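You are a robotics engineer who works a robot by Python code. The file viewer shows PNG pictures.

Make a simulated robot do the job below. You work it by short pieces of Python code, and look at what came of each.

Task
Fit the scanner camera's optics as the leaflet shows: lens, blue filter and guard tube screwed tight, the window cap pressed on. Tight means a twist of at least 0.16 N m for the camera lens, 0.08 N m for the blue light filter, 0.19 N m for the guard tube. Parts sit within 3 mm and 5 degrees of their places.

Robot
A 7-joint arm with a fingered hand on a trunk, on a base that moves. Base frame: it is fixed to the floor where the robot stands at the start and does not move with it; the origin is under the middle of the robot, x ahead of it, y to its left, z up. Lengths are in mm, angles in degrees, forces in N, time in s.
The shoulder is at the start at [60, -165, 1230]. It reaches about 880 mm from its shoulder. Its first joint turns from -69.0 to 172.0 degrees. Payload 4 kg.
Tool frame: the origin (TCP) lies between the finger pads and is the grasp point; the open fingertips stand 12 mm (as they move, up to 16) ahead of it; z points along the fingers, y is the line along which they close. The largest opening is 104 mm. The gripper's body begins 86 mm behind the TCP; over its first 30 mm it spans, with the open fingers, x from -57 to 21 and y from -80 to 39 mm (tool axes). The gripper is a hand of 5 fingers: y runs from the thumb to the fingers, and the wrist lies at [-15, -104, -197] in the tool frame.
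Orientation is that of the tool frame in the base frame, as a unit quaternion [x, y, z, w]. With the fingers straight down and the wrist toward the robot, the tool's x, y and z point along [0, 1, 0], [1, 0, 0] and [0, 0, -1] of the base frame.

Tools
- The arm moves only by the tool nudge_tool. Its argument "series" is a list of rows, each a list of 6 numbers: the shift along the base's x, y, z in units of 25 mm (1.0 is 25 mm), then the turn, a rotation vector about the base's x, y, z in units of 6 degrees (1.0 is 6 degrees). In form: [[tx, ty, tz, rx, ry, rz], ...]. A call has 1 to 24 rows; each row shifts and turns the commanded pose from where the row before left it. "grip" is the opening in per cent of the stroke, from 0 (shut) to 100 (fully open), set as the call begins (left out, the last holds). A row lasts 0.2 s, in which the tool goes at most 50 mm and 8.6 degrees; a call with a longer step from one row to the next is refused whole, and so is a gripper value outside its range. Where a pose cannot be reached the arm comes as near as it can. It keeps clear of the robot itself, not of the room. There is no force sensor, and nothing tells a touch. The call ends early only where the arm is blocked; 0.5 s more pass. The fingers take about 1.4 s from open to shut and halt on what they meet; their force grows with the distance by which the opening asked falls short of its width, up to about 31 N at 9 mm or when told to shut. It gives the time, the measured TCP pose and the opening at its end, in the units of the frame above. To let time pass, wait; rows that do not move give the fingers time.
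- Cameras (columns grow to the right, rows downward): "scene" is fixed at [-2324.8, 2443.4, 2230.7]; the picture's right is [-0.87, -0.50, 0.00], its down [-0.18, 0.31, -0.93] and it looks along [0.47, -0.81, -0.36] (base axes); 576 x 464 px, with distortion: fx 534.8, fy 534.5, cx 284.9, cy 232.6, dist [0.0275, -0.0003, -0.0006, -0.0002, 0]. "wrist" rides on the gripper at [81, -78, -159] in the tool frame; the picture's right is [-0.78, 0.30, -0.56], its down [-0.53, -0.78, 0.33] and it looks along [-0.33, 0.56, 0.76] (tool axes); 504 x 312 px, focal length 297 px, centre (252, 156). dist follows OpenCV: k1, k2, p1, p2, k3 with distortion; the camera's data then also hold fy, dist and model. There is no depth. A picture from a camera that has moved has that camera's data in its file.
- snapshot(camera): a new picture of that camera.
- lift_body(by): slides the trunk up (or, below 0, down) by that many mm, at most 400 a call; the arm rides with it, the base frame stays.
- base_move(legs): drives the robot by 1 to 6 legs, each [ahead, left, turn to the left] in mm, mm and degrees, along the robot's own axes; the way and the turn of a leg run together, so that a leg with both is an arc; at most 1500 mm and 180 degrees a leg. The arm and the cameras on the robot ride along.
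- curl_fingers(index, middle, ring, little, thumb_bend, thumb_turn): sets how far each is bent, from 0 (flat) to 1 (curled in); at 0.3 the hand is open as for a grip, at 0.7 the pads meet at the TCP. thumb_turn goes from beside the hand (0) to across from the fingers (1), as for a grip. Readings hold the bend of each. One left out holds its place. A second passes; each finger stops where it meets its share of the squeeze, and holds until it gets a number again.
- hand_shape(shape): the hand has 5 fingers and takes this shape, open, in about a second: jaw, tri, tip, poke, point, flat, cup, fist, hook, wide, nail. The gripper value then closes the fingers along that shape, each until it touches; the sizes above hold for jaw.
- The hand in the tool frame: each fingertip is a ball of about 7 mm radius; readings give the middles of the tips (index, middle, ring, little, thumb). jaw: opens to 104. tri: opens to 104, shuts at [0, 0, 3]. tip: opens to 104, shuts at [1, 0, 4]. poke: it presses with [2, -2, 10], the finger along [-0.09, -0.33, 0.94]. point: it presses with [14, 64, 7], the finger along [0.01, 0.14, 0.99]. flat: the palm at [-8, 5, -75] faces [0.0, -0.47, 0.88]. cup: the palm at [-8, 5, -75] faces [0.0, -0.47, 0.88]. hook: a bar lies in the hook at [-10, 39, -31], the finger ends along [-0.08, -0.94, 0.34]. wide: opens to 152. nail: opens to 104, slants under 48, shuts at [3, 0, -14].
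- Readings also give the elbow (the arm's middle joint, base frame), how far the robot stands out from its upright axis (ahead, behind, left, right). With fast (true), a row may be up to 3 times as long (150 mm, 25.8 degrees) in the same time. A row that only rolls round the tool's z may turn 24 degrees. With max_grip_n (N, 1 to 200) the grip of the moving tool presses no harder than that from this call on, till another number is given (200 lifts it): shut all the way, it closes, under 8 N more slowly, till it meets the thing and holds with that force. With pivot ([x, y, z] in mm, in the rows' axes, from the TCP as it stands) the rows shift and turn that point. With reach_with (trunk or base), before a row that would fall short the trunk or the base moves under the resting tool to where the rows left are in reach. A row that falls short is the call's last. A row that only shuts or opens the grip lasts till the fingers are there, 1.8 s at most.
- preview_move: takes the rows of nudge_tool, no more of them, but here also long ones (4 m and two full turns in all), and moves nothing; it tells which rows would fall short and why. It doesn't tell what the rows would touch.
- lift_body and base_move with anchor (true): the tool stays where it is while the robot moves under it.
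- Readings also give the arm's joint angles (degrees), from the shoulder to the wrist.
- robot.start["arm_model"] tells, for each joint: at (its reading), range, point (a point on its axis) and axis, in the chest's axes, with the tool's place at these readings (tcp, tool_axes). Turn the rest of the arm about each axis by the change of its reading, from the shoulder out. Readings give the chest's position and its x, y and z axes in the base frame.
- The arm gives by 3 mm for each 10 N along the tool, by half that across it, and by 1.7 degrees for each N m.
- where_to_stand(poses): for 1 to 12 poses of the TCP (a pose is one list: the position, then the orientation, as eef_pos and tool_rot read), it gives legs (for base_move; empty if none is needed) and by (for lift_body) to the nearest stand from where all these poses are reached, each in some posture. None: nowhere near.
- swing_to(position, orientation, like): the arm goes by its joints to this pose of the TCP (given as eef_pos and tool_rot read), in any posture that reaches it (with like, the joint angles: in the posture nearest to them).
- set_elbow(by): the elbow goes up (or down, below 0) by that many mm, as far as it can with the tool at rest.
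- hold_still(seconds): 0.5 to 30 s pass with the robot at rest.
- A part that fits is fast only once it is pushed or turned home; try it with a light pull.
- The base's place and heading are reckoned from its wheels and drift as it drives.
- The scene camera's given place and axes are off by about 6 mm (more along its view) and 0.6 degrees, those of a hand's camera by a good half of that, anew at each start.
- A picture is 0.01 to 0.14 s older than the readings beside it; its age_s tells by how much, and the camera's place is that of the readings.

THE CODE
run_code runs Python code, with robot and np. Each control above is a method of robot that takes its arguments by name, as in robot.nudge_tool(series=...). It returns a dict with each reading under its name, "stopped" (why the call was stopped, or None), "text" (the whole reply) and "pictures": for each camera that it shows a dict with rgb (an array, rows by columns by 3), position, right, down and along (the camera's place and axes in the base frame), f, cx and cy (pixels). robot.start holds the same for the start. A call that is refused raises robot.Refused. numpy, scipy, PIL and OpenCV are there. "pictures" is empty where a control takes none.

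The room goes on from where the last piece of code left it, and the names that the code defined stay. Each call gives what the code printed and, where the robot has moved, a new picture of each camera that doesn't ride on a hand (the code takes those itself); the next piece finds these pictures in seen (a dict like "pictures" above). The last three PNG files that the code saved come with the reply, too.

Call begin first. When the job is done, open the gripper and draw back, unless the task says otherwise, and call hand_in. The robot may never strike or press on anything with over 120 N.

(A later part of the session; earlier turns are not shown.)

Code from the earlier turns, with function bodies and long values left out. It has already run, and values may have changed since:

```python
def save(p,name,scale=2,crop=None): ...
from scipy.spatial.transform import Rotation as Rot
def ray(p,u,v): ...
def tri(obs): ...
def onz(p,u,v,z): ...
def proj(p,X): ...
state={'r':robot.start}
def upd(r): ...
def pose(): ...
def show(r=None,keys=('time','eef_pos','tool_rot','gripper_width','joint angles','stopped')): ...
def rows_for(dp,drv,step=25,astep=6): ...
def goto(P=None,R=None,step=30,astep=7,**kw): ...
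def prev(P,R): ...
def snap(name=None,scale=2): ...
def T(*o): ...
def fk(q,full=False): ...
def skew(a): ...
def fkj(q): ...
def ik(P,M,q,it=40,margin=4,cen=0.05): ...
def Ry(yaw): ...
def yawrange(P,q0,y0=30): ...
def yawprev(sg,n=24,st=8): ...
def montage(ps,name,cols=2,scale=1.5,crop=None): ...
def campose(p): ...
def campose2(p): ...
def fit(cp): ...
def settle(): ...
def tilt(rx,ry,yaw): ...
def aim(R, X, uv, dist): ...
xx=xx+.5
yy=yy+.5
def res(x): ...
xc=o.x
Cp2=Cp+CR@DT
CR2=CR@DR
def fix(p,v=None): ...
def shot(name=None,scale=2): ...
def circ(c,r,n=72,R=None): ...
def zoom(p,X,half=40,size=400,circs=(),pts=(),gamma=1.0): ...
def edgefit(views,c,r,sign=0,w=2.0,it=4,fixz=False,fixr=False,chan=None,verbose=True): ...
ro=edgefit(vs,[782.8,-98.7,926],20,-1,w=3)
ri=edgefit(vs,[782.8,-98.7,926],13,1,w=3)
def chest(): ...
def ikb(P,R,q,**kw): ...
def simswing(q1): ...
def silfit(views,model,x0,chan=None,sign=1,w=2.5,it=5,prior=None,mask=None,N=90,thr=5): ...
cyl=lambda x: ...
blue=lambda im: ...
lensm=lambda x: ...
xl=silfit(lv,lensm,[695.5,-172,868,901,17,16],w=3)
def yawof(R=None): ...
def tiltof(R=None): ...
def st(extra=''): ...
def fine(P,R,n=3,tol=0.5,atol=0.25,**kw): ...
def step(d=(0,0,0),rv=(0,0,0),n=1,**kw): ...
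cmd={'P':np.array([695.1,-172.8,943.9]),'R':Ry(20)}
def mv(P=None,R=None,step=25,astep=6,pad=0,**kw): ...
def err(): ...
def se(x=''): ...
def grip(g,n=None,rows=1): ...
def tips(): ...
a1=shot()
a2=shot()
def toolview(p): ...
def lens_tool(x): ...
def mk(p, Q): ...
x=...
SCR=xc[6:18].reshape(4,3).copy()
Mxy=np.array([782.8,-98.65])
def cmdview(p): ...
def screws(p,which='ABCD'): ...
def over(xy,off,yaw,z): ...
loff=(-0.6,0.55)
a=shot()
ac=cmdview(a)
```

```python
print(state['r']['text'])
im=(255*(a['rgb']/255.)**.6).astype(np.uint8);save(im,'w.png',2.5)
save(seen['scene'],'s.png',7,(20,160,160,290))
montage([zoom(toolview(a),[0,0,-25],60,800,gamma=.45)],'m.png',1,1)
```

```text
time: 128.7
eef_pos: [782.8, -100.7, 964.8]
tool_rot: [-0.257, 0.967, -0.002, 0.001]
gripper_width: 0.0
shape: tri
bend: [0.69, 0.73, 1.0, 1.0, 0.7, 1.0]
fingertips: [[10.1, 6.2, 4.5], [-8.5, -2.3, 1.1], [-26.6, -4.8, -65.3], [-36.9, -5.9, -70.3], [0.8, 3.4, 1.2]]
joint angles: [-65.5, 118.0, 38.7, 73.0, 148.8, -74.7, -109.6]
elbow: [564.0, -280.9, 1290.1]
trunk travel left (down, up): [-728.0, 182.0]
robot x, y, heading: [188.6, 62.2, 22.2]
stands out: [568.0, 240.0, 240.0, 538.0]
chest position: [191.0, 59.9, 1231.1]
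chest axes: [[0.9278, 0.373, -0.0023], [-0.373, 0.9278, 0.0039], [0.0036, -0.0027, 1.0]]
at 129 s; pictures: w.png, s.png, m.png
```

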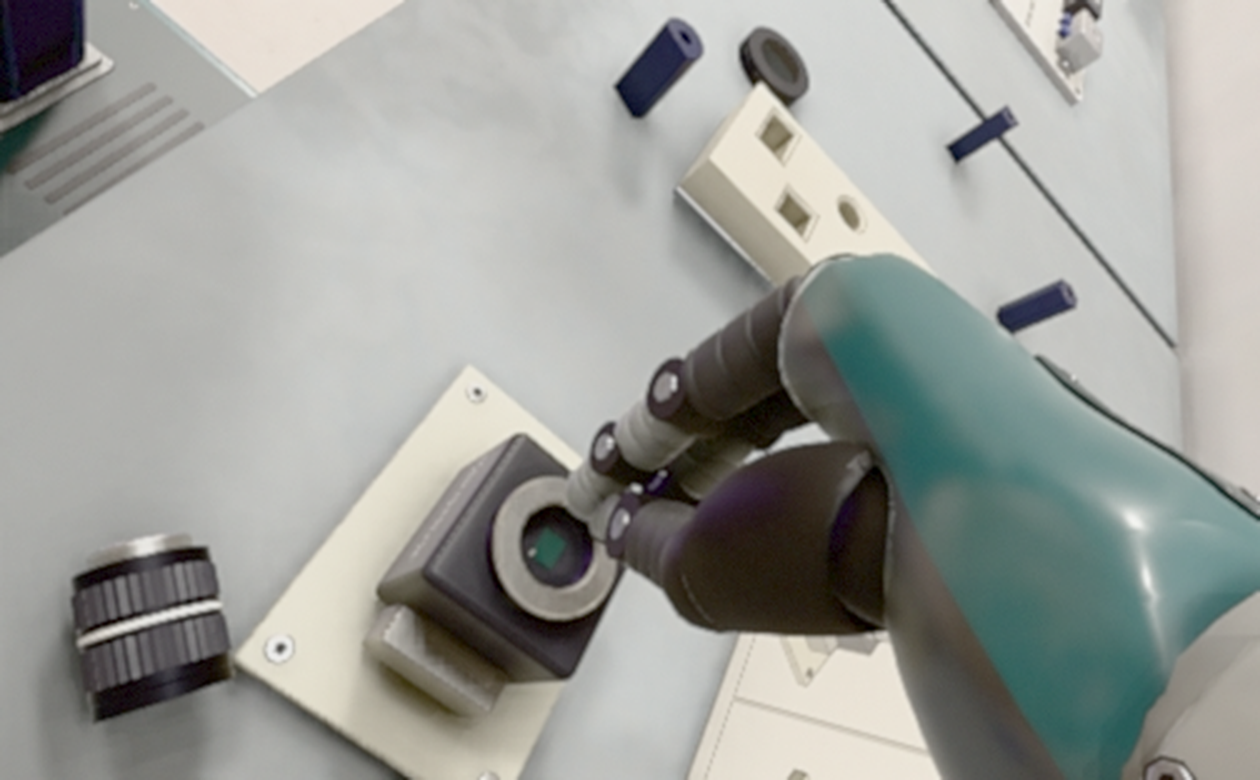

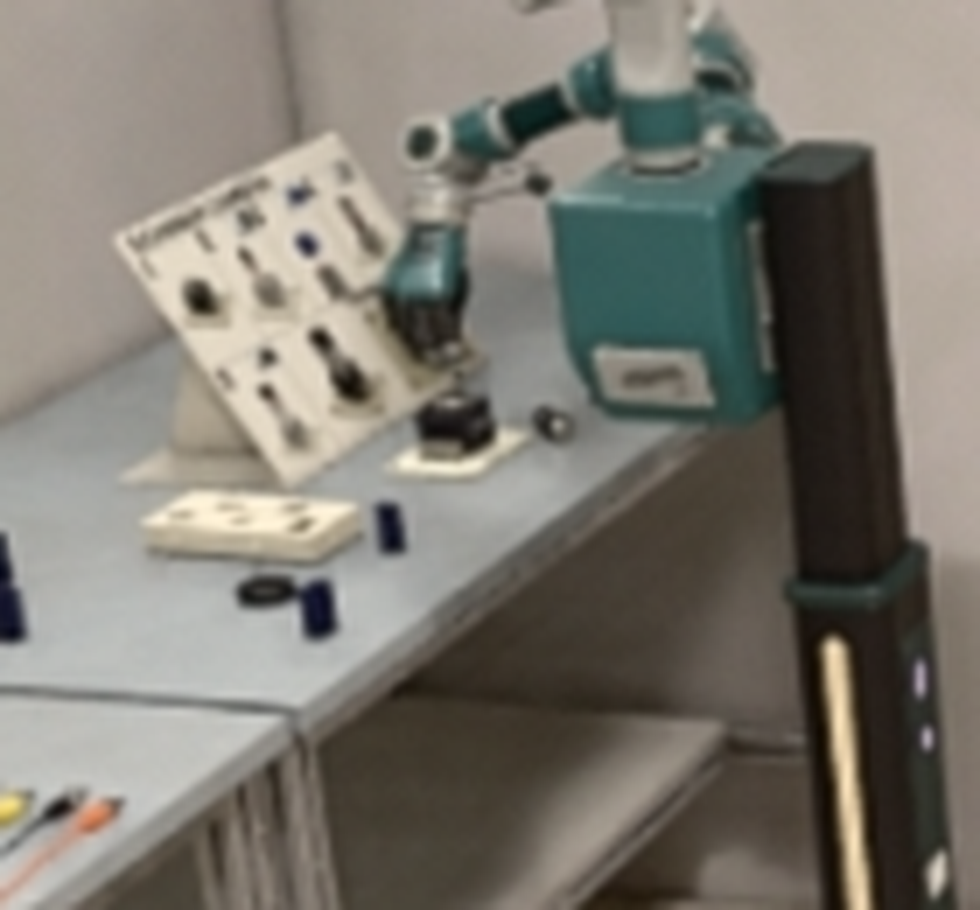

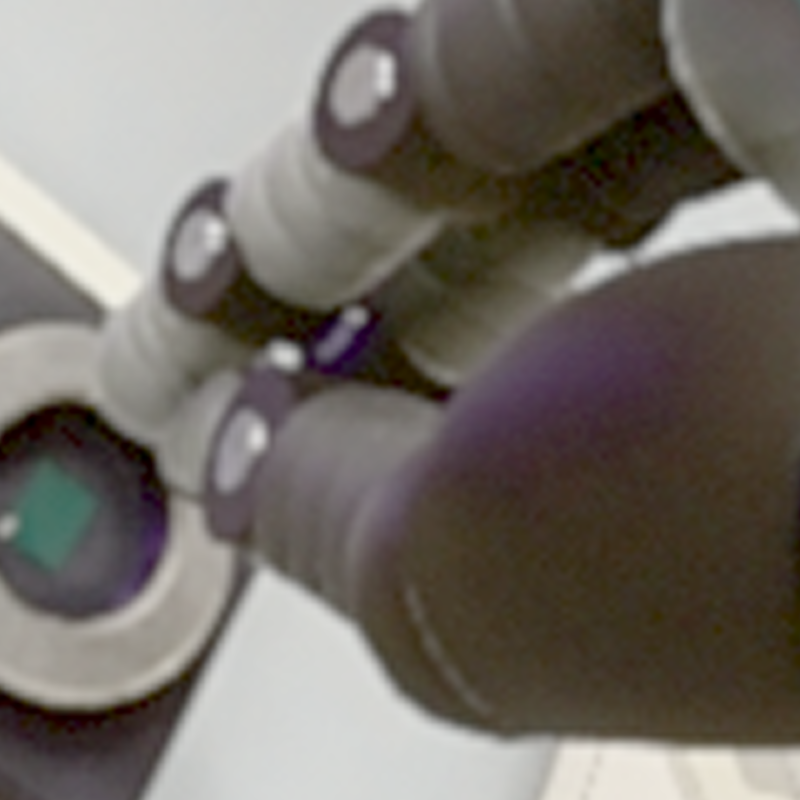

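```python
a_drop=a
print(onz(a,150/2.5,625/2.5,878.5),onz(a,140/2.5,545/2.5,878.5),onz(a,165/2.5,700/2.5,878.5))
Lc=onz(a,150/2.5,625/2.5,878.5)
mv(cmd['P']+[0,0,40],grip=60)
W=[a]
for yaw in (80,20,-40):
    mv([Lc[0],Lc[1],1000],Ry(yaw));settle();se();W.append(shot())
montage(W,'m.png',2,1.4)
montage([zoom(p,Lc,50,500,gamma=.6) for p in W],'m2.png',2,1)
```

```text
[ 739.04355844 -190.20109136  878.5       ] [ 718.41786014 -182.28068692  878.5       ] [ 758.36449896 -196.29770816  878.5       ]
 t 134.4 cmd [ 739.  -190.2 1000. ] yaw 80.0 err [ 1.4 -2.   0.6] [ 0.12  0.1  -0.1 ] w 62.4 q [-36.6, 82.9, 37.4, 92.4, 117.1, -73.1, -64.7] elz 1199.9
 t 137.5 cmd [ 739.  -190.2 1000. ] yaw 20.0 err [-0.7 -3.1  0.9] [-0.09  0.07  0.04] w 62.4 q [-43.3, 69.4, 49.1, 116.6, 69.9, -64.0, 13.6] elz 1145.2
 t 140.4 cmd [ 739.  -190.2 1000. ] yaw -40.0 err [-0.1 -0.7  0.3] [0.   0.   0.05] w 62.4 q [-40.5, 88.0, 35.0, 123.1, 48.6, -89.3, 95.2] elz 1223.5
at 140 s; pictures: scene, m.png, m2.png
```

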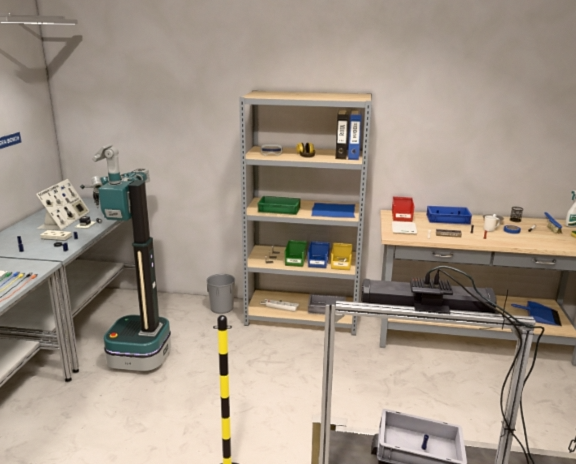

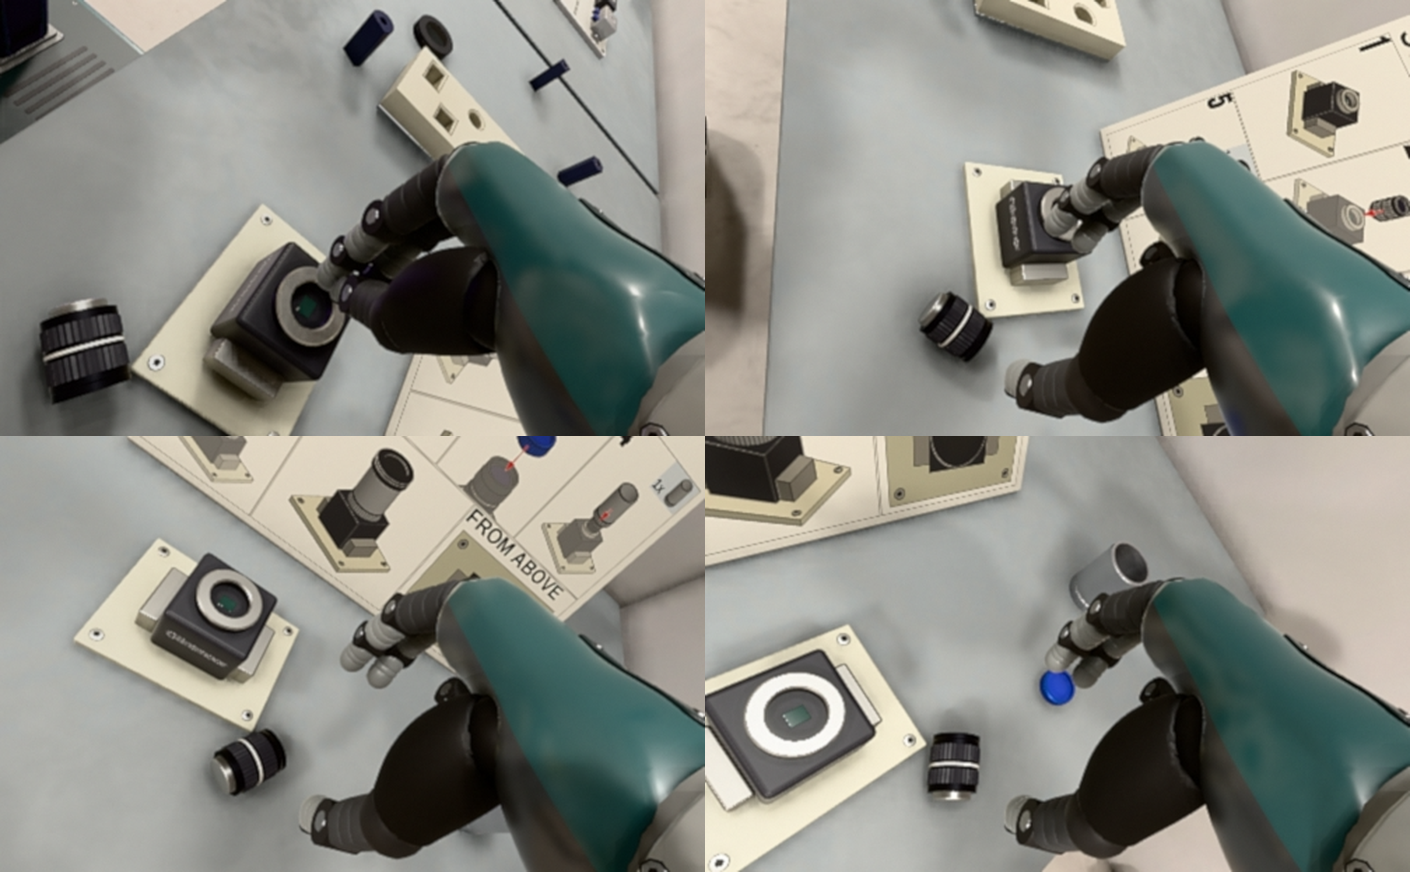

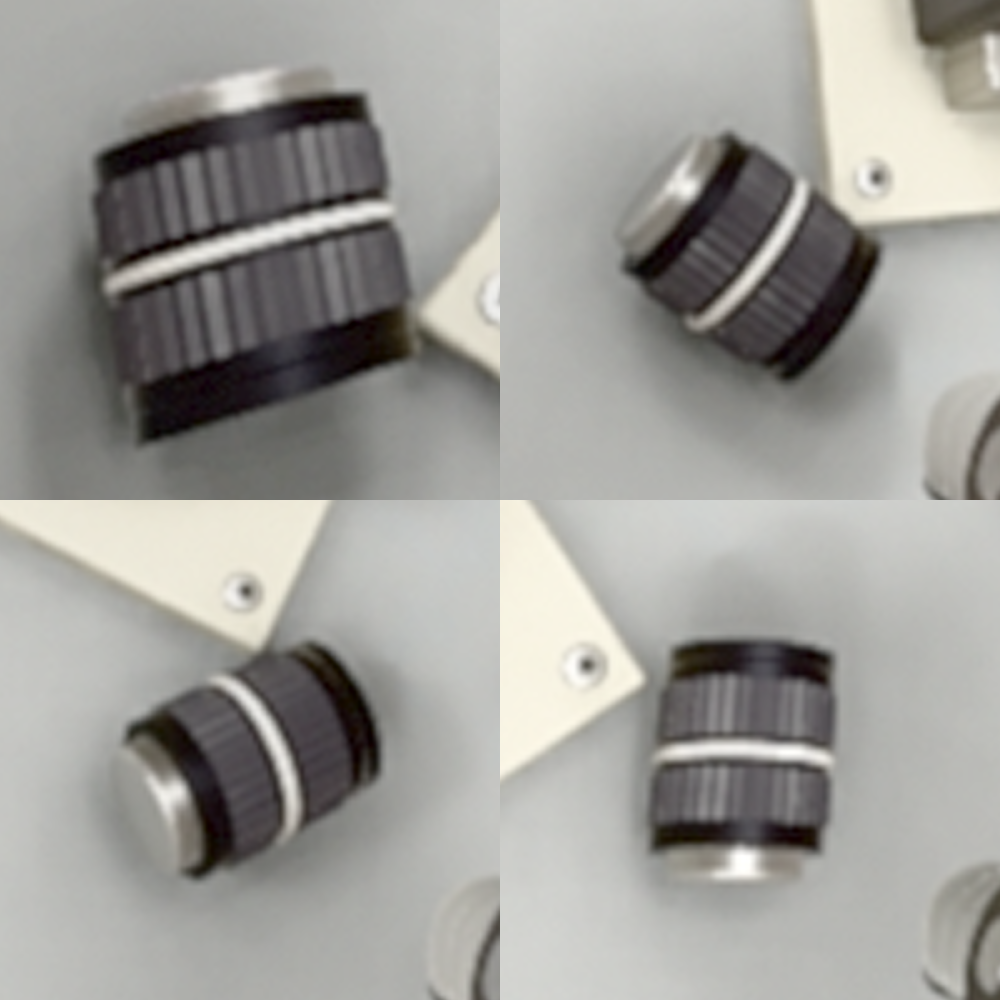

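```python
LP=[(-20.5,12.6),(-16,12.6),(-16,15.7),(-12,15.7),(-12,16.6),(13,16.6),(13,15.8),(20.5,15.8)]  # (s from centre toward front, r)
def lens3(c,ax):
    ax=np.array(ax,float);ax/=np.linalg.norm(ax);R=Rot.align_vectors([ax],[[0,0,1]])[0]
    return np.vstack([circ(np.array(c)+ax*s_,r_,48,R) for s_,r_ in LP])
lying=lambda x:lens3(x[:3],[np.cos(np.radians(x[3])),np.sin(np.radians(x[3])),0])
xy_=silfit(W,lying,[739,-190,878,-19],sign=0,w=3)
montage([zoom(p,Lc,50,500,[lying(xy_)],gamma=.6) for p in W],'m2.png',2,1)
tv=toolview(W[2])
def onx(p,u,v,x):
    o,d=ray(p,u,v);return o+d*(x-o[0])/d[0]
for n,(u,v) in dict(PIP=(391,607-436),DIP=(361,637-436),tip=(353,658-436),knuck=(470,580-436),thumbIP=(322,816-436)).items(): print(n,np.round(onx(tv,u/1.4,v/1.4,17 if n in('PIP','DIP') else 9)))
print(tips())
```

```text
[ 738.49 -189.92  876.71  -18.66] n 332 med 0.67
PIP [ 17.  47. -34.]
DIP [ 17.  38. -15.]
tip [ 9. 38.  4.]
knuck [  9.  44. -74.]
thumbIP [  9. -45. -20.]
[[  8.9  37.6   3.7]
 [ -9.2  38.    4.6]
 [ -0.1 -39.    2.9]]
at 140 s; pictures: m2.png
```

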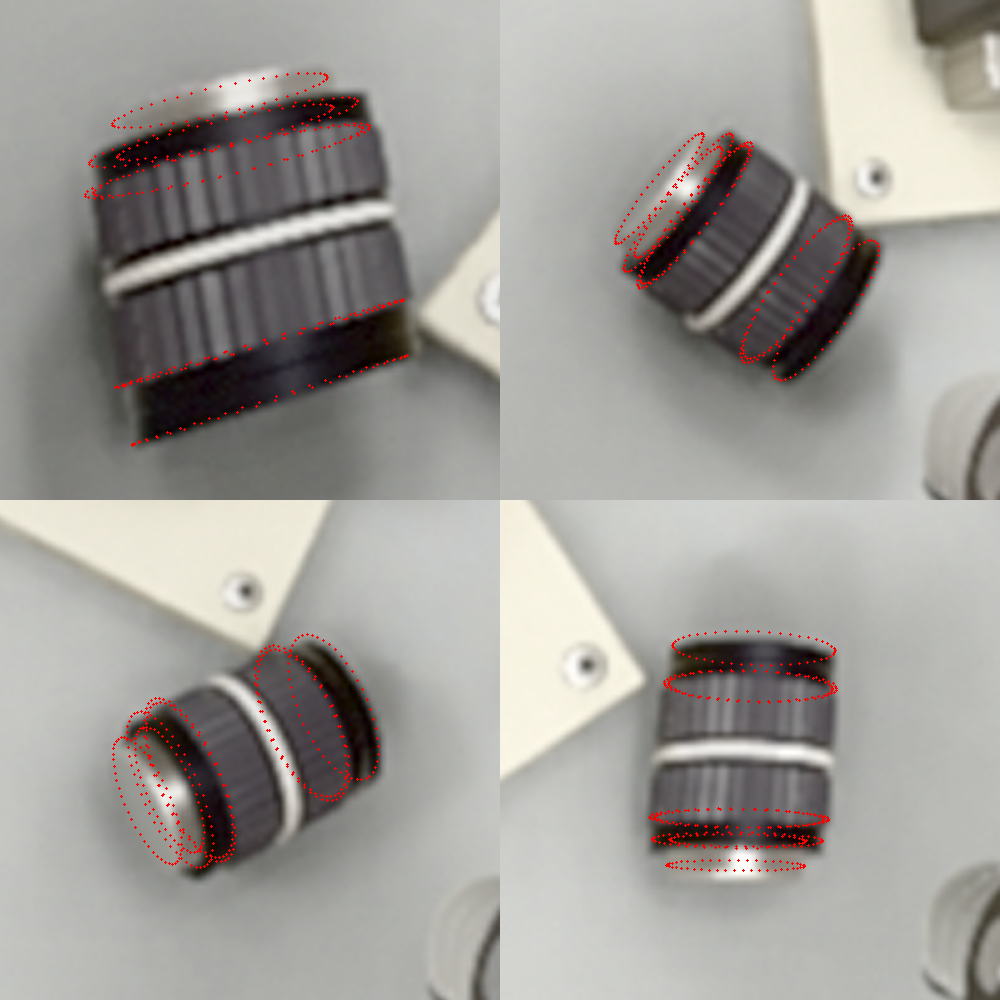

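```python
def approach(P,R,d,n=3,step=8,**kw):
    """come to P from P+d in n legs, taking the mean reading error out on the way"""
    P=np.array(P,float);d=np.array(d,float)
    E=[];A=[]
    for k in range(n,0,-1):
        mv(P+d*k/n,R,step=step if k<n else 20,**kw);kw={};settle()
        p,r=pose();E.append(p-cmd['P']);A.append((r*cmd['R'].inv()).as_rotvec())
    e=np.mean(E,0);cmd['P']=cmd['P']+e;cmd['R']=Rot.from_rotvec(np.mean(A,0))*cmd['R']
    mv(P,R,step=step);settle()
    return e
Lc=xy_[:3].copy();fd=np.array([np.cos(np.radians(xy_[3])),np.sin(np.radians(xy_[3])),0])
yawL=xy_[3]+90
G=Lc-fd*1.0;G[2]=880.5
mv([G[0],G[1],1000],Ry(yawL),grip=44);se()
print(approach(G+[0,0,28],Ry(yawL),[0,0,36]));se()
a=shot()
x=silfit([a],lambda y:lying([y[0],y[1],Lc[2],y[2]]),[Lc[0],Lc[1],xy_[3]],sign=1,w=3,mask=lambda p,Q:Q[:,0]<proj(p,Lc)[0]+15)
montage([zoom(a,Lc+[0,0,15],90,900,[lying(xy_)],gamma=.6)],'m.png',1,1)
```

```text
t 144.5 cmd [ 737.5 -189.6 1000. ] yaw 71.3 err [ 1.2 -1.8  0. ] [ 0.34 -0.06  0.14] w 45.2 q [-38.8, 78.7, 42.2, 96.6, 111.1, -70.6, -54.9] elz 1180.8
[-0.14653299 -1.97048012 -0.76666667]
 t 150.2 cmd [ 737.5 -189.6  908.5] yaw 71.3 err [ 0.9 -0.7  0.4] [-0.42  0.3   0.02] w 45.2 q [-41.4, 82.7, 26.4, 93.2, 117.0, -54.6, -64.4] elz 1194.4
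[ 738.29 -189.56  -19.71] n 51 med 0.36
at 150 s; pictures: scene, m.png
```

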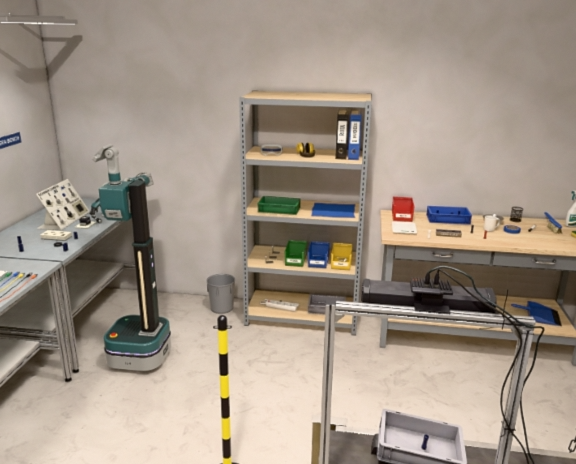

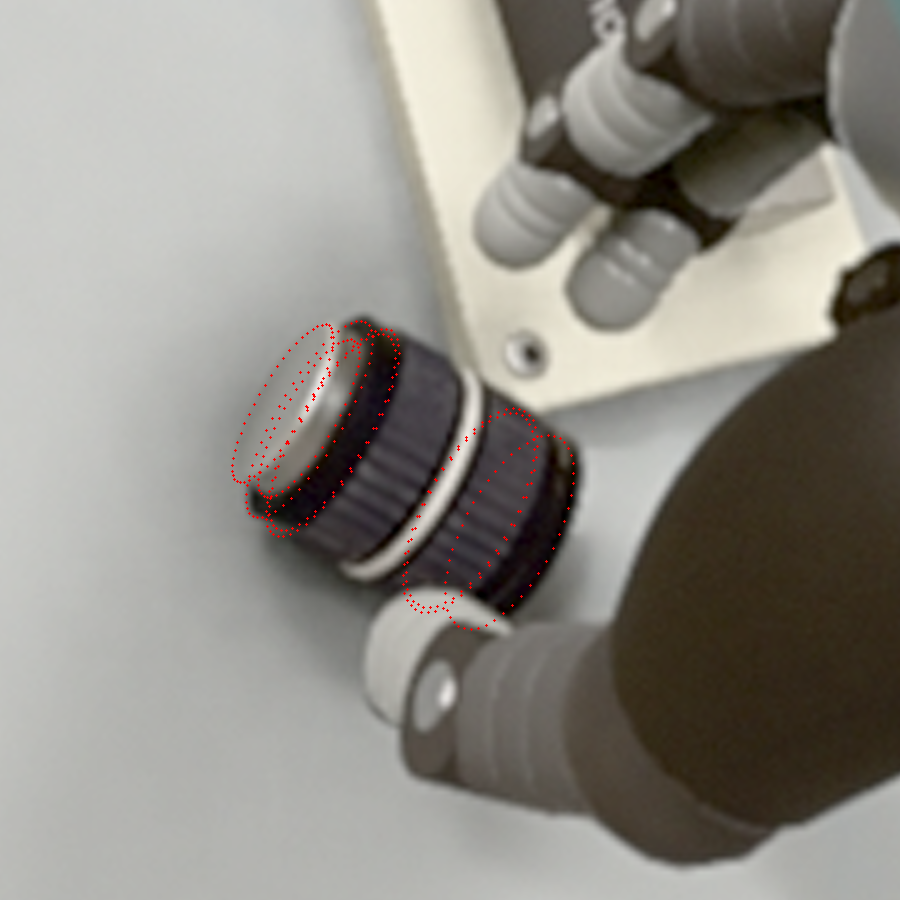

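```python
mv([G[0],G[1],890],step=6);se()
mv([G[0],G[1],880],step=4);settle();se();print(tips())
b0=shot()
grip(0,14);settle();se();print(tips())
b1=shot()
mv(cmd['P']+[0,0,5],step=2.5);settle();se();print(tips())
b2=shot()
montage([zoom(toolview(p),[0,0,5],60,600,gamma=.6) for p in(b0,b1,b2)],'m.png',2,1)
```

```text
t 151.2 cmd [ 737.5 -189.6  890. ] yaw 71.3 err [0.8 0.2 1.1] [-0.43  0.19  0.02] w 45.2 q [-40.8, 85.0, 21.0, 91.9, 121.0, -50.3, -67.7] elz 1202.2
 t 152.7 cmd [ 737.5 -189.6  880. ] yaw 71.3 err [-0.5 -1.1 -0.7] [ 0.02  0.11 -0.34] w 45.5 q [-40.5, 86.7, 17.2, 90.9, 124.6, -47.4, -70.7] elz 1205.9
[[  8.2  30.    4.9]
 [ -9.   30.2   4.1]
 [ -0.4 -30.3   2.9]]
 t 155.2 cmd [ 737.5 -189.6  880. ] yaw 71.3 err [0.7 0.7 0.8] [-0.55  0.21  0.02] w 27.5 q [-40.6, 86.7, 17.5, 91.3, 124.0, -47.6, -70.1] elz 1205.9
[[  8.3  21.4   4.4]
 [ -8.9  19.7   4. ]
 [  0.8 -23.1   2.7]]
 t 156.6 cmd [ 737.5 -189.6  885. ] yaw 71.3 err [-0.1  2.3  1.2] [-0.55  0.21  0.02] w 26.9 q [-40.5, 85.6, 19.2, 91.8, 121.9, -49.1, -68.5] elz 1203.3
[[  8.3  21.4   4.4]
 [ -8.9  19.7   4. ]
 [  0.  -23.7   2.7]]
at 157 s; pictures: scene, m.png
```

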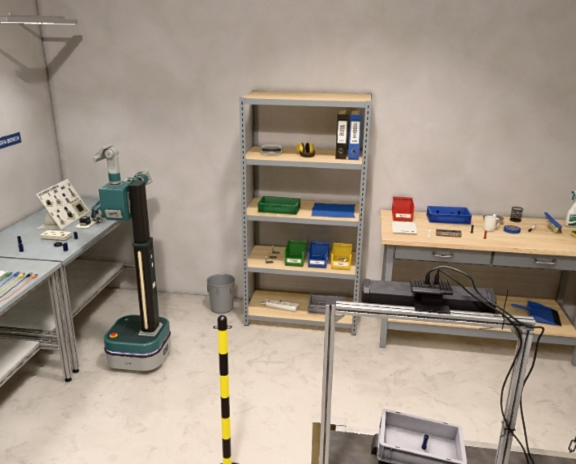

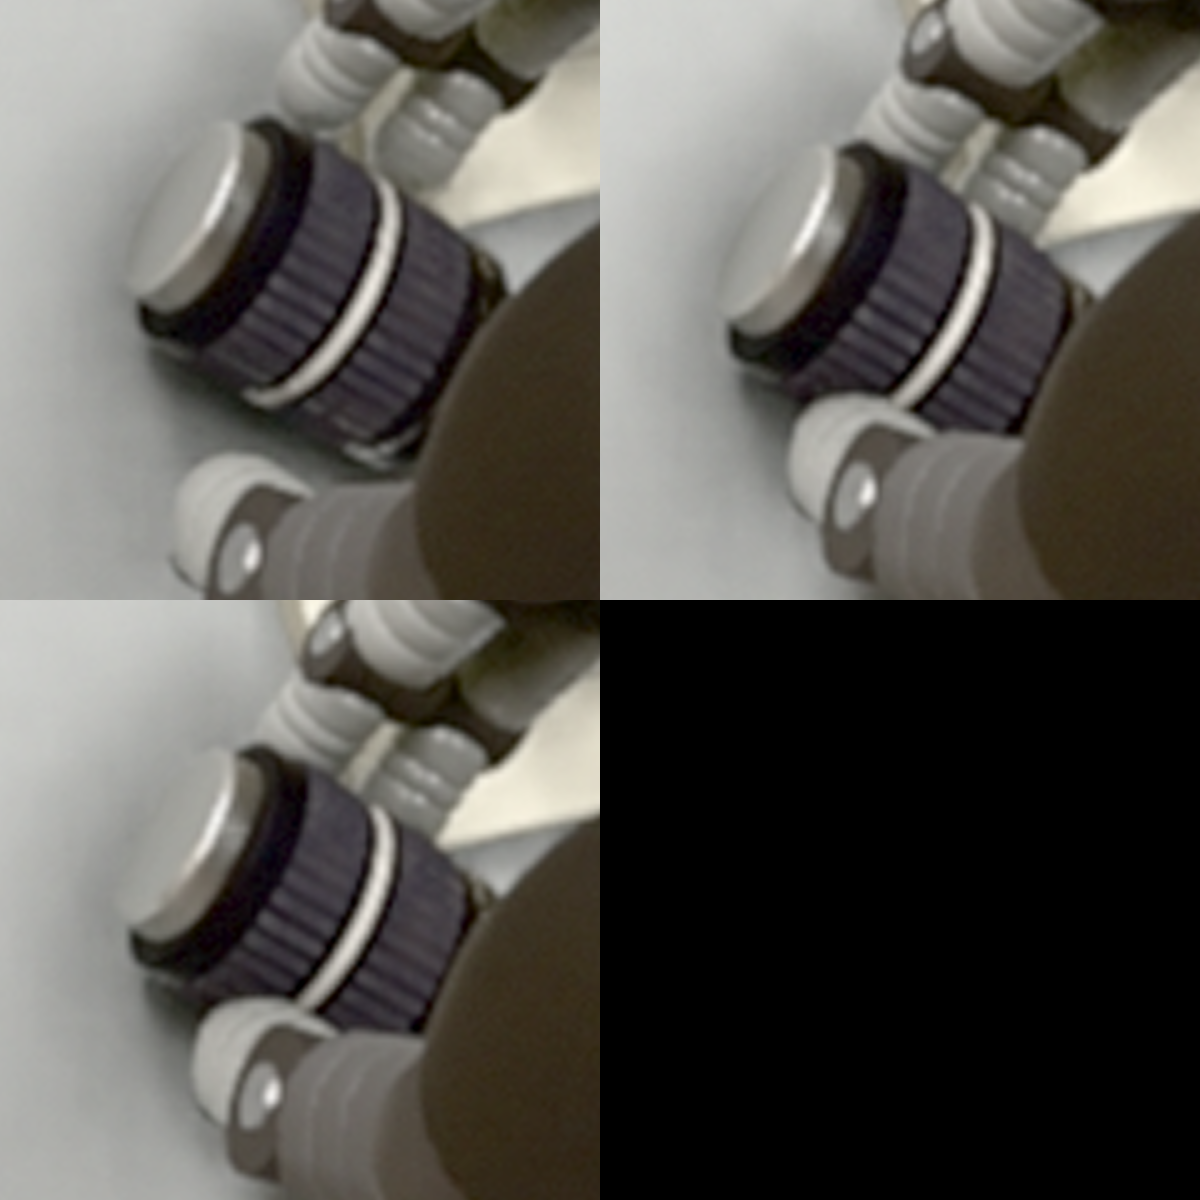

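```python
mv(cmd['P']+[-8,-14,1],step=5);se();print(tips())
mv([703,-200,886],step=5);se();print(tips())
mv([703,-200,886],Ry(22),astep=4);settle();se();print(tips())
b3=shot()
montage([zoom(toolview(p),[0,0,5],60,600,gamma=.6) for p in(b2,b3)],'m.png',2,1)
print(prev([703,-200,950],tilt(38,0,22)).split('\n')[0]);print(prev([703,-200,900],tilt(-52,0,22)).split('\n')[0])
```

```text
t 157.9 cmd [ 729.5 -203.6  886. ] yaw 71.3 err [-0.8  2.4  0.1] [-0.55  0.21  0.02] w 26.9 q [-41.5, 80.8, 24.3, 91.9, 117.2, -53.7, -67.9] elz 1185.7
[[  8.3  21.4   4.4]
 [ -8.9  19.7   4. ]
 [  0.  -23.7   2.7]]
 t 160.0 cmd [ 703. -200.  886.] yaw 71.3 err [2.  0.6 0. ] [-0.55  0.21  0.02] w 26.9 q [-45.3, 74.4, 31.7, 97.5, 109.9, -56.7, -63.8] elz 1163.3
[[  8.7  18.3   3.7]
 [ -8.9  19.7   4. ]
 [  0.  -23.7   2.7]]
 t 163.7 cmd [ 703. -200.  886.] yaw 22.0 err [-0.5  2.2  0.6] [-0.13  0.22  0.17] w 26.8 q [-46.5, 60.5, 36.6, 116.0, 60.9, -50.4, 8.3] elz 1111.1
[[  7.8  19.9   3.9]
 [ -8.9  19.7   4. ]
 [  0.  -23.7   2.7]]
every row is in reach
every row is in reach
at 164 s; pictures: scene, m.png
```

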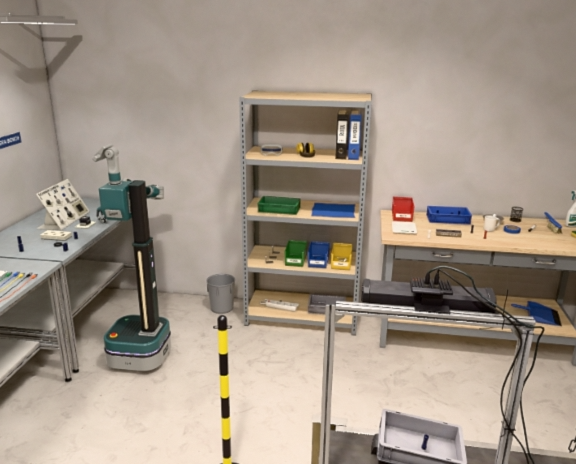

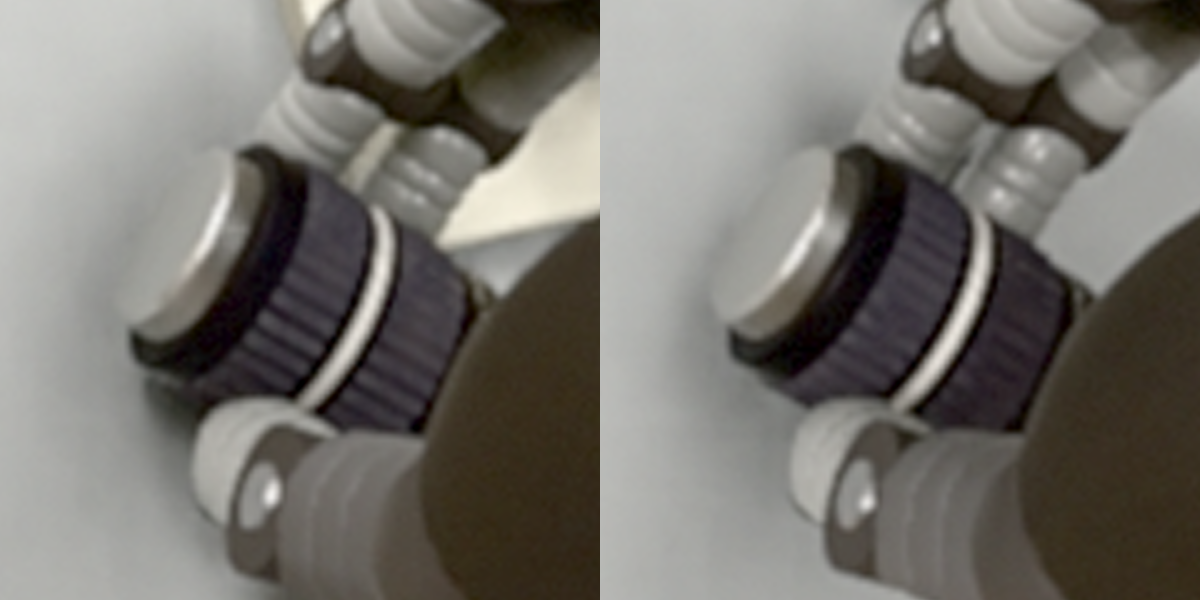

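```python
mv([703,-200,879.7],step=2);settle();se()
grip(30,5);grip(46);settle();se();print(tips())
c0=shot()
x=silfit([c0],lambda y:lying([y[0],y[1],876.7,y[2]]),[702,-199,-68],sign=1,w=3,mask=lambda p,Q:Q[:,0]<proj(p,[702,-199,877])[0]+15)
ax0=np.array([703,-200,876.7])
for ang,dz in((15,3),(28,3)):
    R=tilt(ang,0,22);mv(ax0-R.apply([0,0,2.5])+[0,0,dz],R,astep=4);se()
settle();c1=shot()
montage([zoom(p,[702,-199,880],80,600,[lying([x[0],x[1],876.7,x[2]])],gamma=.6) for p in(c0,c1)],'m.png',2,1)
```

```text
t 165.2 cmd [ 703.  -200.   879.7] yaw 22.0 err [-0.3 -0.6  1.4] [-0.13  0.22  0.17] w 26.8 q [-46.1, 60.4, 35.3, 115.5, 60.4, -49.6, 8.4] elz 1111.8
 t 167.6 cmd [ 703.  -200.   879.7] yaw 22.0 err [-0.5 -1.2  1.6] [-0.13  0.22  0.17] w 47.1 q [-46.2, 60.3, 35.5, 115.4, 60.5, -49.6, 8.2] elz 1111.3
[[  7.9  31.5   4.6]
 [ -9.1  30.7   5.4]
 [  0.3 -32.2   3.2]]
[ 700.56 -200.87  -68.98] n 51 med 0.36
 t 168.8 cmd [ 703.2 -200.6  882.1] yaw 22.0 err [0.2 0.3 1.2] [-0.19  0.08  0.22] w 47.1 q [-45.0, 60.3, 36.9, 106.1, 84.8, -49.1, -5.5] elz 1107.9
 t 169.9 cmd [ 703.4 -201.1  881.9] yaw 22.0 err [-0.4  1.2  1.4] [0.08 0.25 0.34] w 47.1 q [-39.0, 58.9, 34.0, 96.7, 102.0, -54.2, -15.6] elz 1092.0
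at 170 s; pictures: scene, m.png
```

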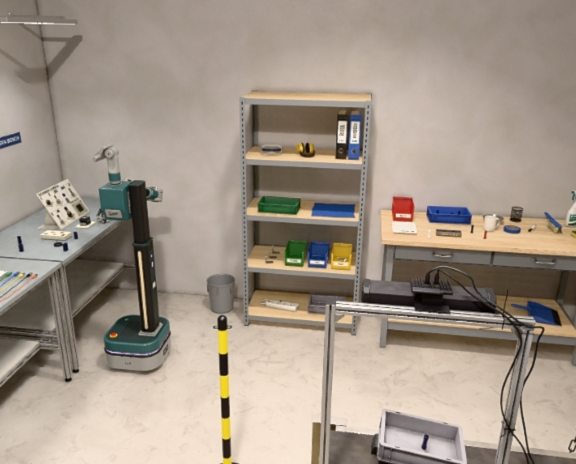

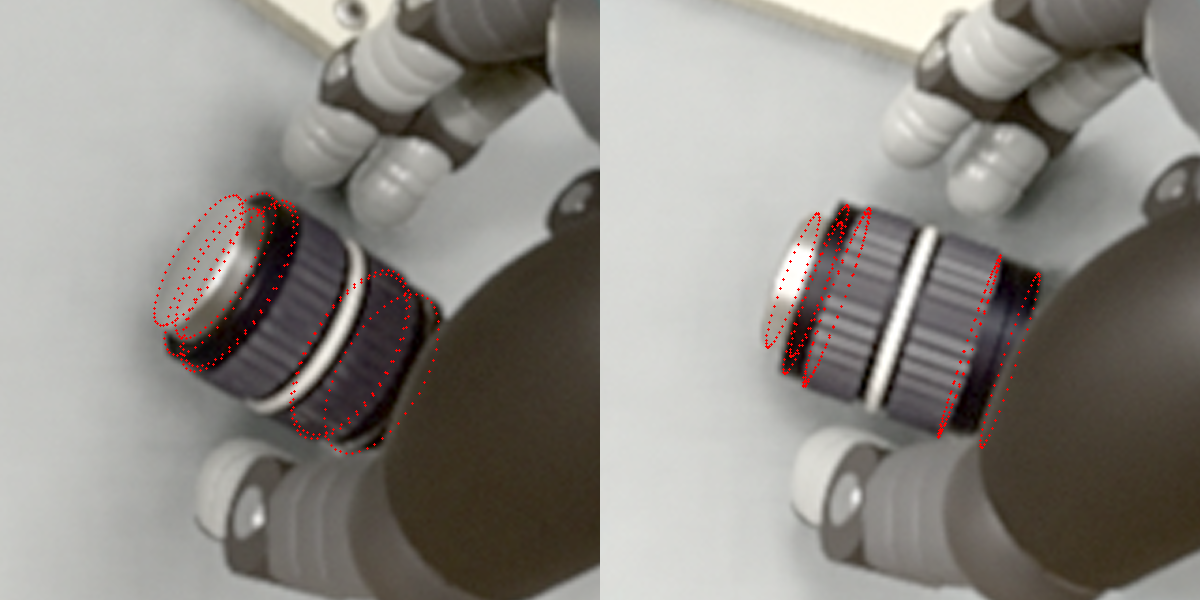

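```python
x=silfit([c0,c1],lying,[700.5,-200.9,876.7,-69],sign=1,w=2,mask=lambda p,Q:Q[:,0]<proj(p,[702,-199,877])[0]+15)
tv=toolview(c1)
print('ring joint',np.round(onx(tv,643/2,364/2,-19)))
fd=np.array([np.cos(np.radians(x[3])),np.sin(np.radians(x[3])),0])
cmd['P']=cmd['P']+[-0.2,0.3,1.3]
ax0=x[:3]-fd*1.0;print(ax0)
R=tilt(38,0,22);mv(ax0-R.apply([0,0,2.5])+[0,0,3],R,astep=3);settle();se()
mv(ax0-R.apply([0,0,2.5]),R,step=1.5);settle();se()
c2=shot()
print([np.round(pose()[0]+pose()[1].apply(t),1) for t in state['r']['fingertips']])
montage([zoom(c2,[702,-199,880],110,900,[lying(x)],gamma=.6)],'m.png',1,1)
```

```text
[ 699.33 -200.37  879.34  -68.5 ] n 99 med 0.45
ring joint [-19.  20. -42.]
[ 698.96430852 -199.43935711  879.34258816]
 t 172.2 cmd [ 699.5 -200.9  884.3] yaw 22.0 err [ 0.8  1.  -1.5] [-0.17  0.03  0.35] w 47.1 q [-33.9, 57.1, 31.8, 89.8, 111.0, -60.4, -20.2] elz 1074.4
 t 173.2 cmd [ 699.5 -200.9  881.3] yaw 22.0 err [ 0.5  0.1 -0.3] [-0.17  0.03  0.35] w 47.1 q [-33.7, 56.9, 31.5, 89.5, 110.9, -60.3, -20.6] elz 1074.5
[array([ 725.7, -180.4,  882.2]), array([ 729.9, -192.7,  871.1]), array([ 713.9, -252.8,  908.8]), array([ 718. , -265.7,  908. ]), array([ 669.4, -211. ,  878.7])]
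at 173 s; pictures: scene, m.png
```

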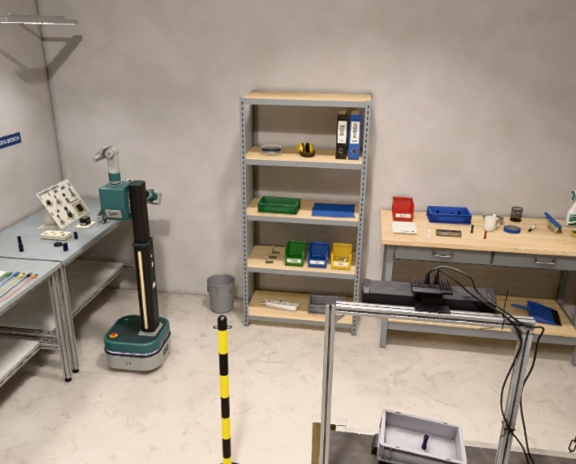

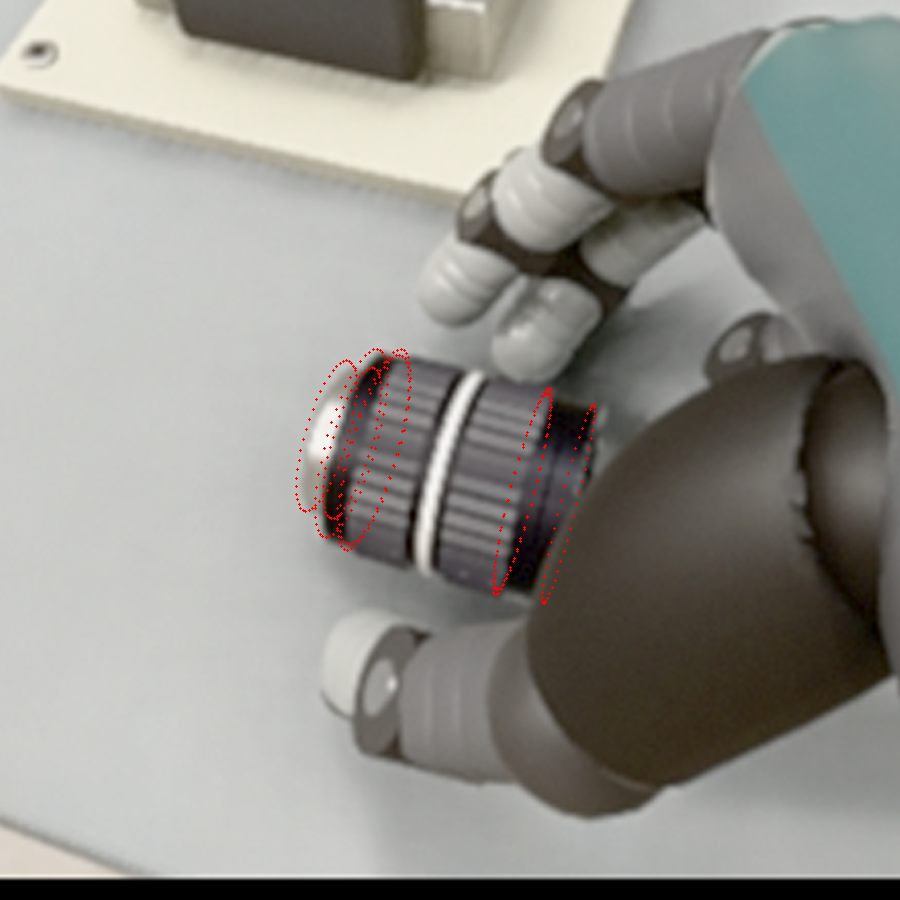

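```python
x=silfit([c0,c1,c2],lambda y:lying([y[0],y[1],877.3,y[2]]),[700,-200.5,-69],sign=1,w=2,mask=lambda p,Q:Q[:,0]<proj(p,[702,-199,877])[0]+15)
ax0=np.array([x[0],x[1],877.7])-fd*1.0
mv(ax0-R.apply([0,0,2.5]),R,step=1.5);settle();se()
c3=shot()
grip(0,16);settle();se();print(tips())
c4=shot()
mv(cmd['P']+[0,0,8],step=2.5);settle();se();print(tips())
upd(robot.hold_still(seconds=3));c5=shot();print(tips())
montage([zoom(toolview(p),[0,0,3],60,600,gamma=.6) for p in(c3,c4,c5)],'m.png',2,1)
```

```text
[ 700.06 -200.54  -70.  ] n 139 med 0.42
 t 174.6 cmd [ 700.3 -201.   879.7] yaw 22.0 err [-1.2  0.7  0.6] [-0.17  0.03  0.35] w 47.1 q [-33.5, 56.8, 31.2, 89.2, 110.9, -60.3, -20.9] elz 1073.7
 t 176.8 cmd [ 700.3 -201.   879.7] yaw 22.0 err [-1.2  0.7  0.4] [-0.17  0.03  0.35] w 28.2 q [-33.5, 56.8, 31.2, 89.2, 110.9, -60.3, -20.9] elz 1073.7
[[  8.6  21.4   4.4]
 [ -8.3  21.5   3.1]
 [ -0.7 -21.4   3.8]]
 t 178.6 cmd [ 700.3 -201.   887.7] yaw 22.0 err [-0.2  0.8 -0.6] [-0.06  0.    0.26] w 28.2 q [-34.6, 57.6, 32.0, 89.9, 111.6, -60.0, -20.3] elz 1079.4
[[  8.6  21.4   4.4]
 [ -8.3  21.5   3.1]
 [ -0.7 -21.4   3.8]]
[[  8.6  21.4   4.4]
 [ -8.3  21.5   3.1]
 [  0.4 -21.1   1.5]]
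at 182 s; pictures: scene, m.png
```

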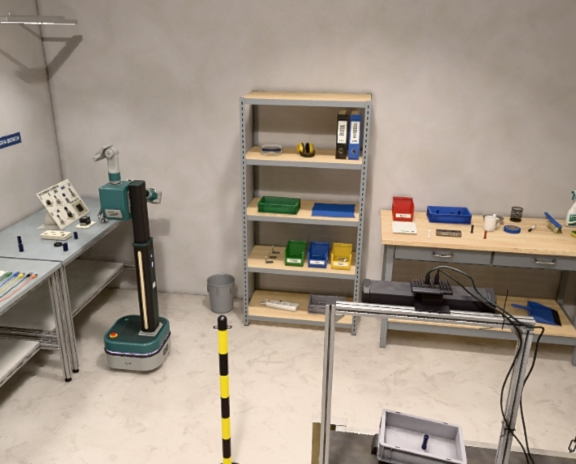

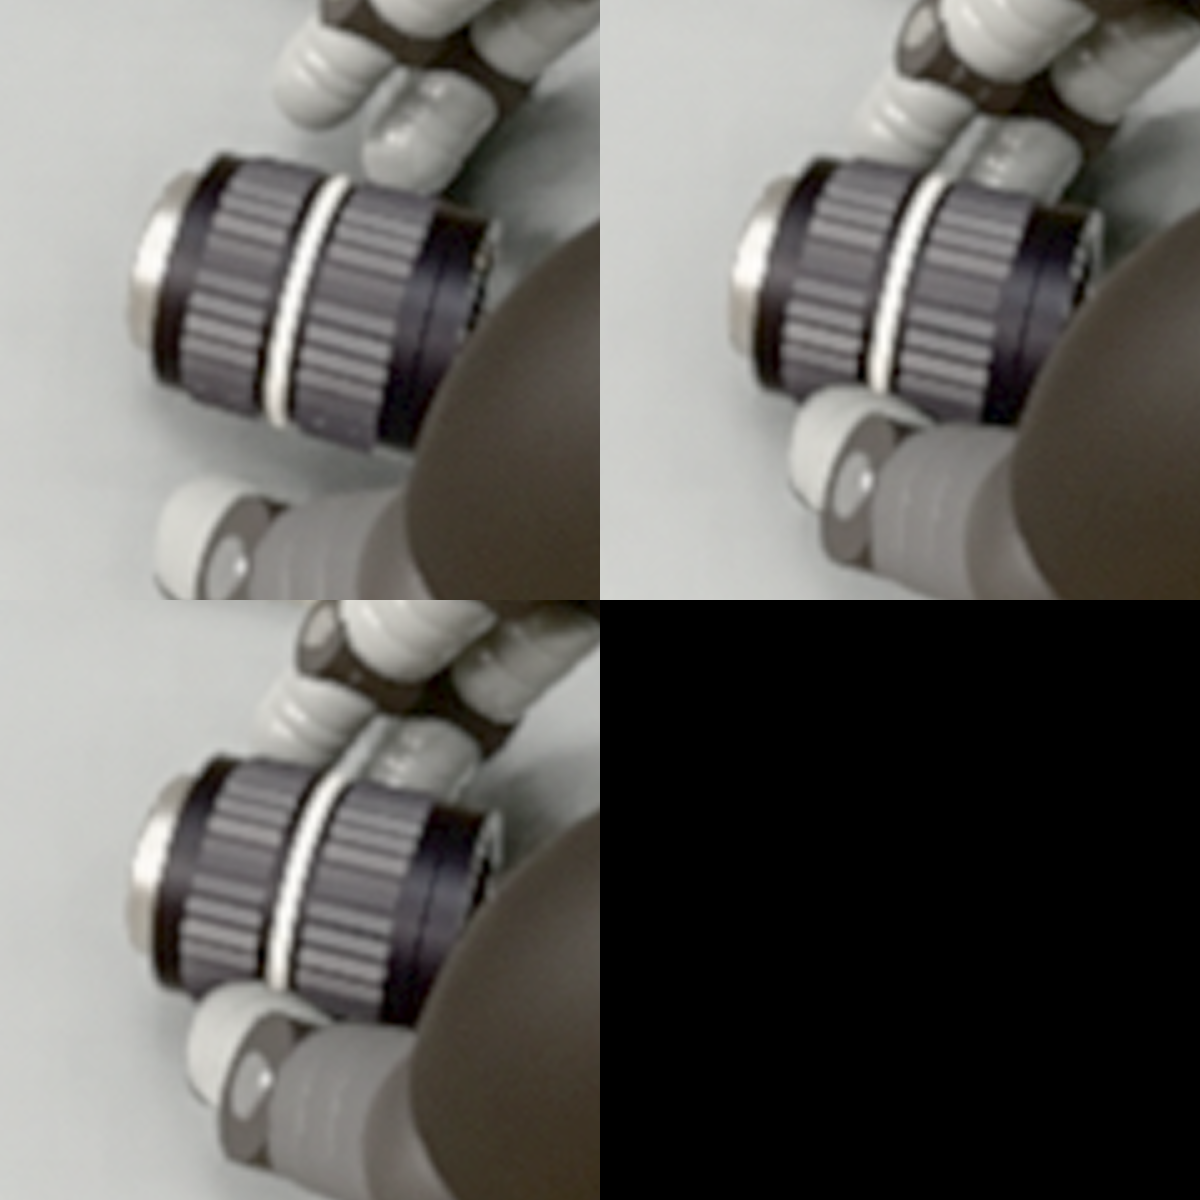

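```python
cen=ax0.copy();cen[2]=895
for ang in (38,10,-20,-40):
    R=tilt(ang,0,22);mv(cen-R.apply([0,0,2.5]),R,astep=3.5,step=4);se(ang)
    if state['r']['gripper_width']<20: raise RuntimeError('lost')
settle();c6=shot('w.png',2)
print(np.round(c6['position']),state['r']['elbow'])
```

```text
38 t 182.4 cmd [ 700.3 -201.   897. ] yaw 22.0 err [1.4 0.8 0.7] [-0.06  0.    0.26] w 28.3 q [-35.4, 57.9, 33.7, 90.9, 111.5, -60.6, -19.0] elz 1081.6
10 t 184.7 cmd [ 699.9 -200.   897.5] yaw 22.0 err [ 1.3 -0.3  0.1] [-0.18  0.07  0.19] w 26.2 q [-47.5, 60.3, 40.1, 111.2, 77.2, -50.1, 0.2] elz 1117.6
-20 t 186.8 cmd [ 699.4 -198.8  897.3] yaw 22.0 err [0.3 0.6 0.8] [-0.38  0.22 -0.18] w 26.4 q [-42.3, 60.7, 28.4, 126.6, 30.9, -61.2, 20.9] elz 1104.9
-40 t 188.4 cmd [ 699.1 -198.1  896.9] yaw 22.0 err [0.7 0.4 0.7] [-0.13  0.11 -0.18] w 26.4 q [-32.7, 63.7, 8.1, 130.5, 3.4, -73.9, 28.7] elz 1098.7
[565. -73. 968.] [358.7, -375.7, 1096.2]
at 189 s; pictures: scene, w.png
```

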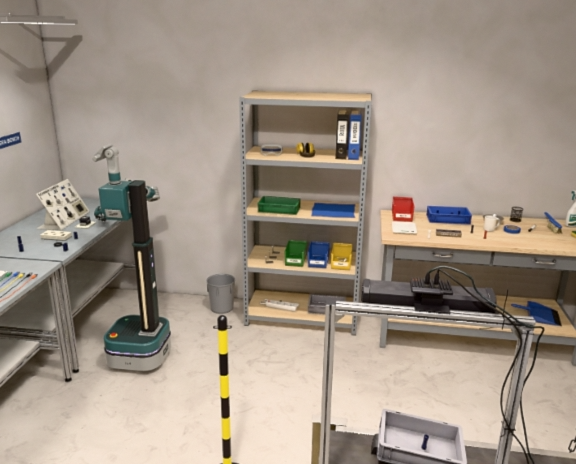

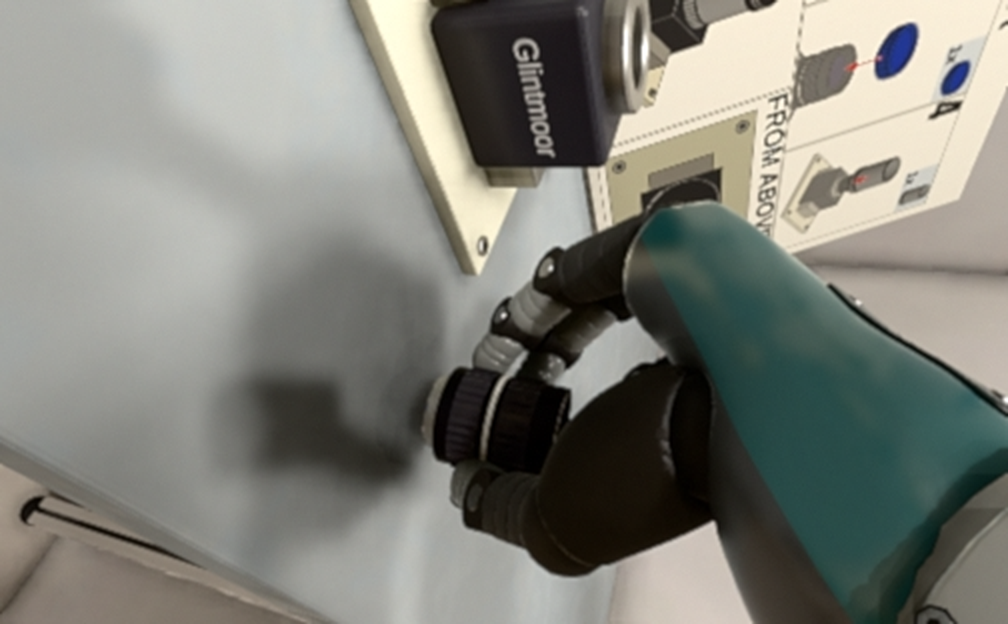

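```python
def lens_t2(x):
    a,b=np.radians(x[3]),np.radians(x[4]);ax=-np.array([np.sin(a)*np.cos(b),np.sin(b),np.cos(a)*np.cos(b)])
    return lens3(x[:3],ax)
def mk2(p,Q):
    u0,v0=proj(p,[0,0,3]);X=(Q[:,0]-u0)*5+300;Y=(Q[:,1]-v0)*5+300
    return ~((Y>375)&(X>180)) & ~((X>440)&(Y>260))
ff=[]
for p in(c3,c5,c6):
    ff.append(silfit([toolview(p)],lens_t2,[-.8,0,2,52,0],sign=0,mask=mk2,prior=lambda y:np.array([(y[2]-2)/2,y[1]/2,(y[3]-52)/10])))
montage([zoom(toolview(p),[0,0,3],45,600,c_,gamma=.5) for p,c_ in((c5,()),(c6,()),(c5,[lens_t2(ff[1])]),(c6,[lens_t2(ff[1])]))],'m.png',2,1)
```

```text
[-1.3   0.91  3.09 52.75  1.01] n 53 med 0.29
[-1.17  1.15  3.26 49.81 -0.88] n 53 med 0.38
[-0.75 -0.8   0.96 43.78  2.1 ] n 47 med 0.35
at 189 s; pictures: m.png
```

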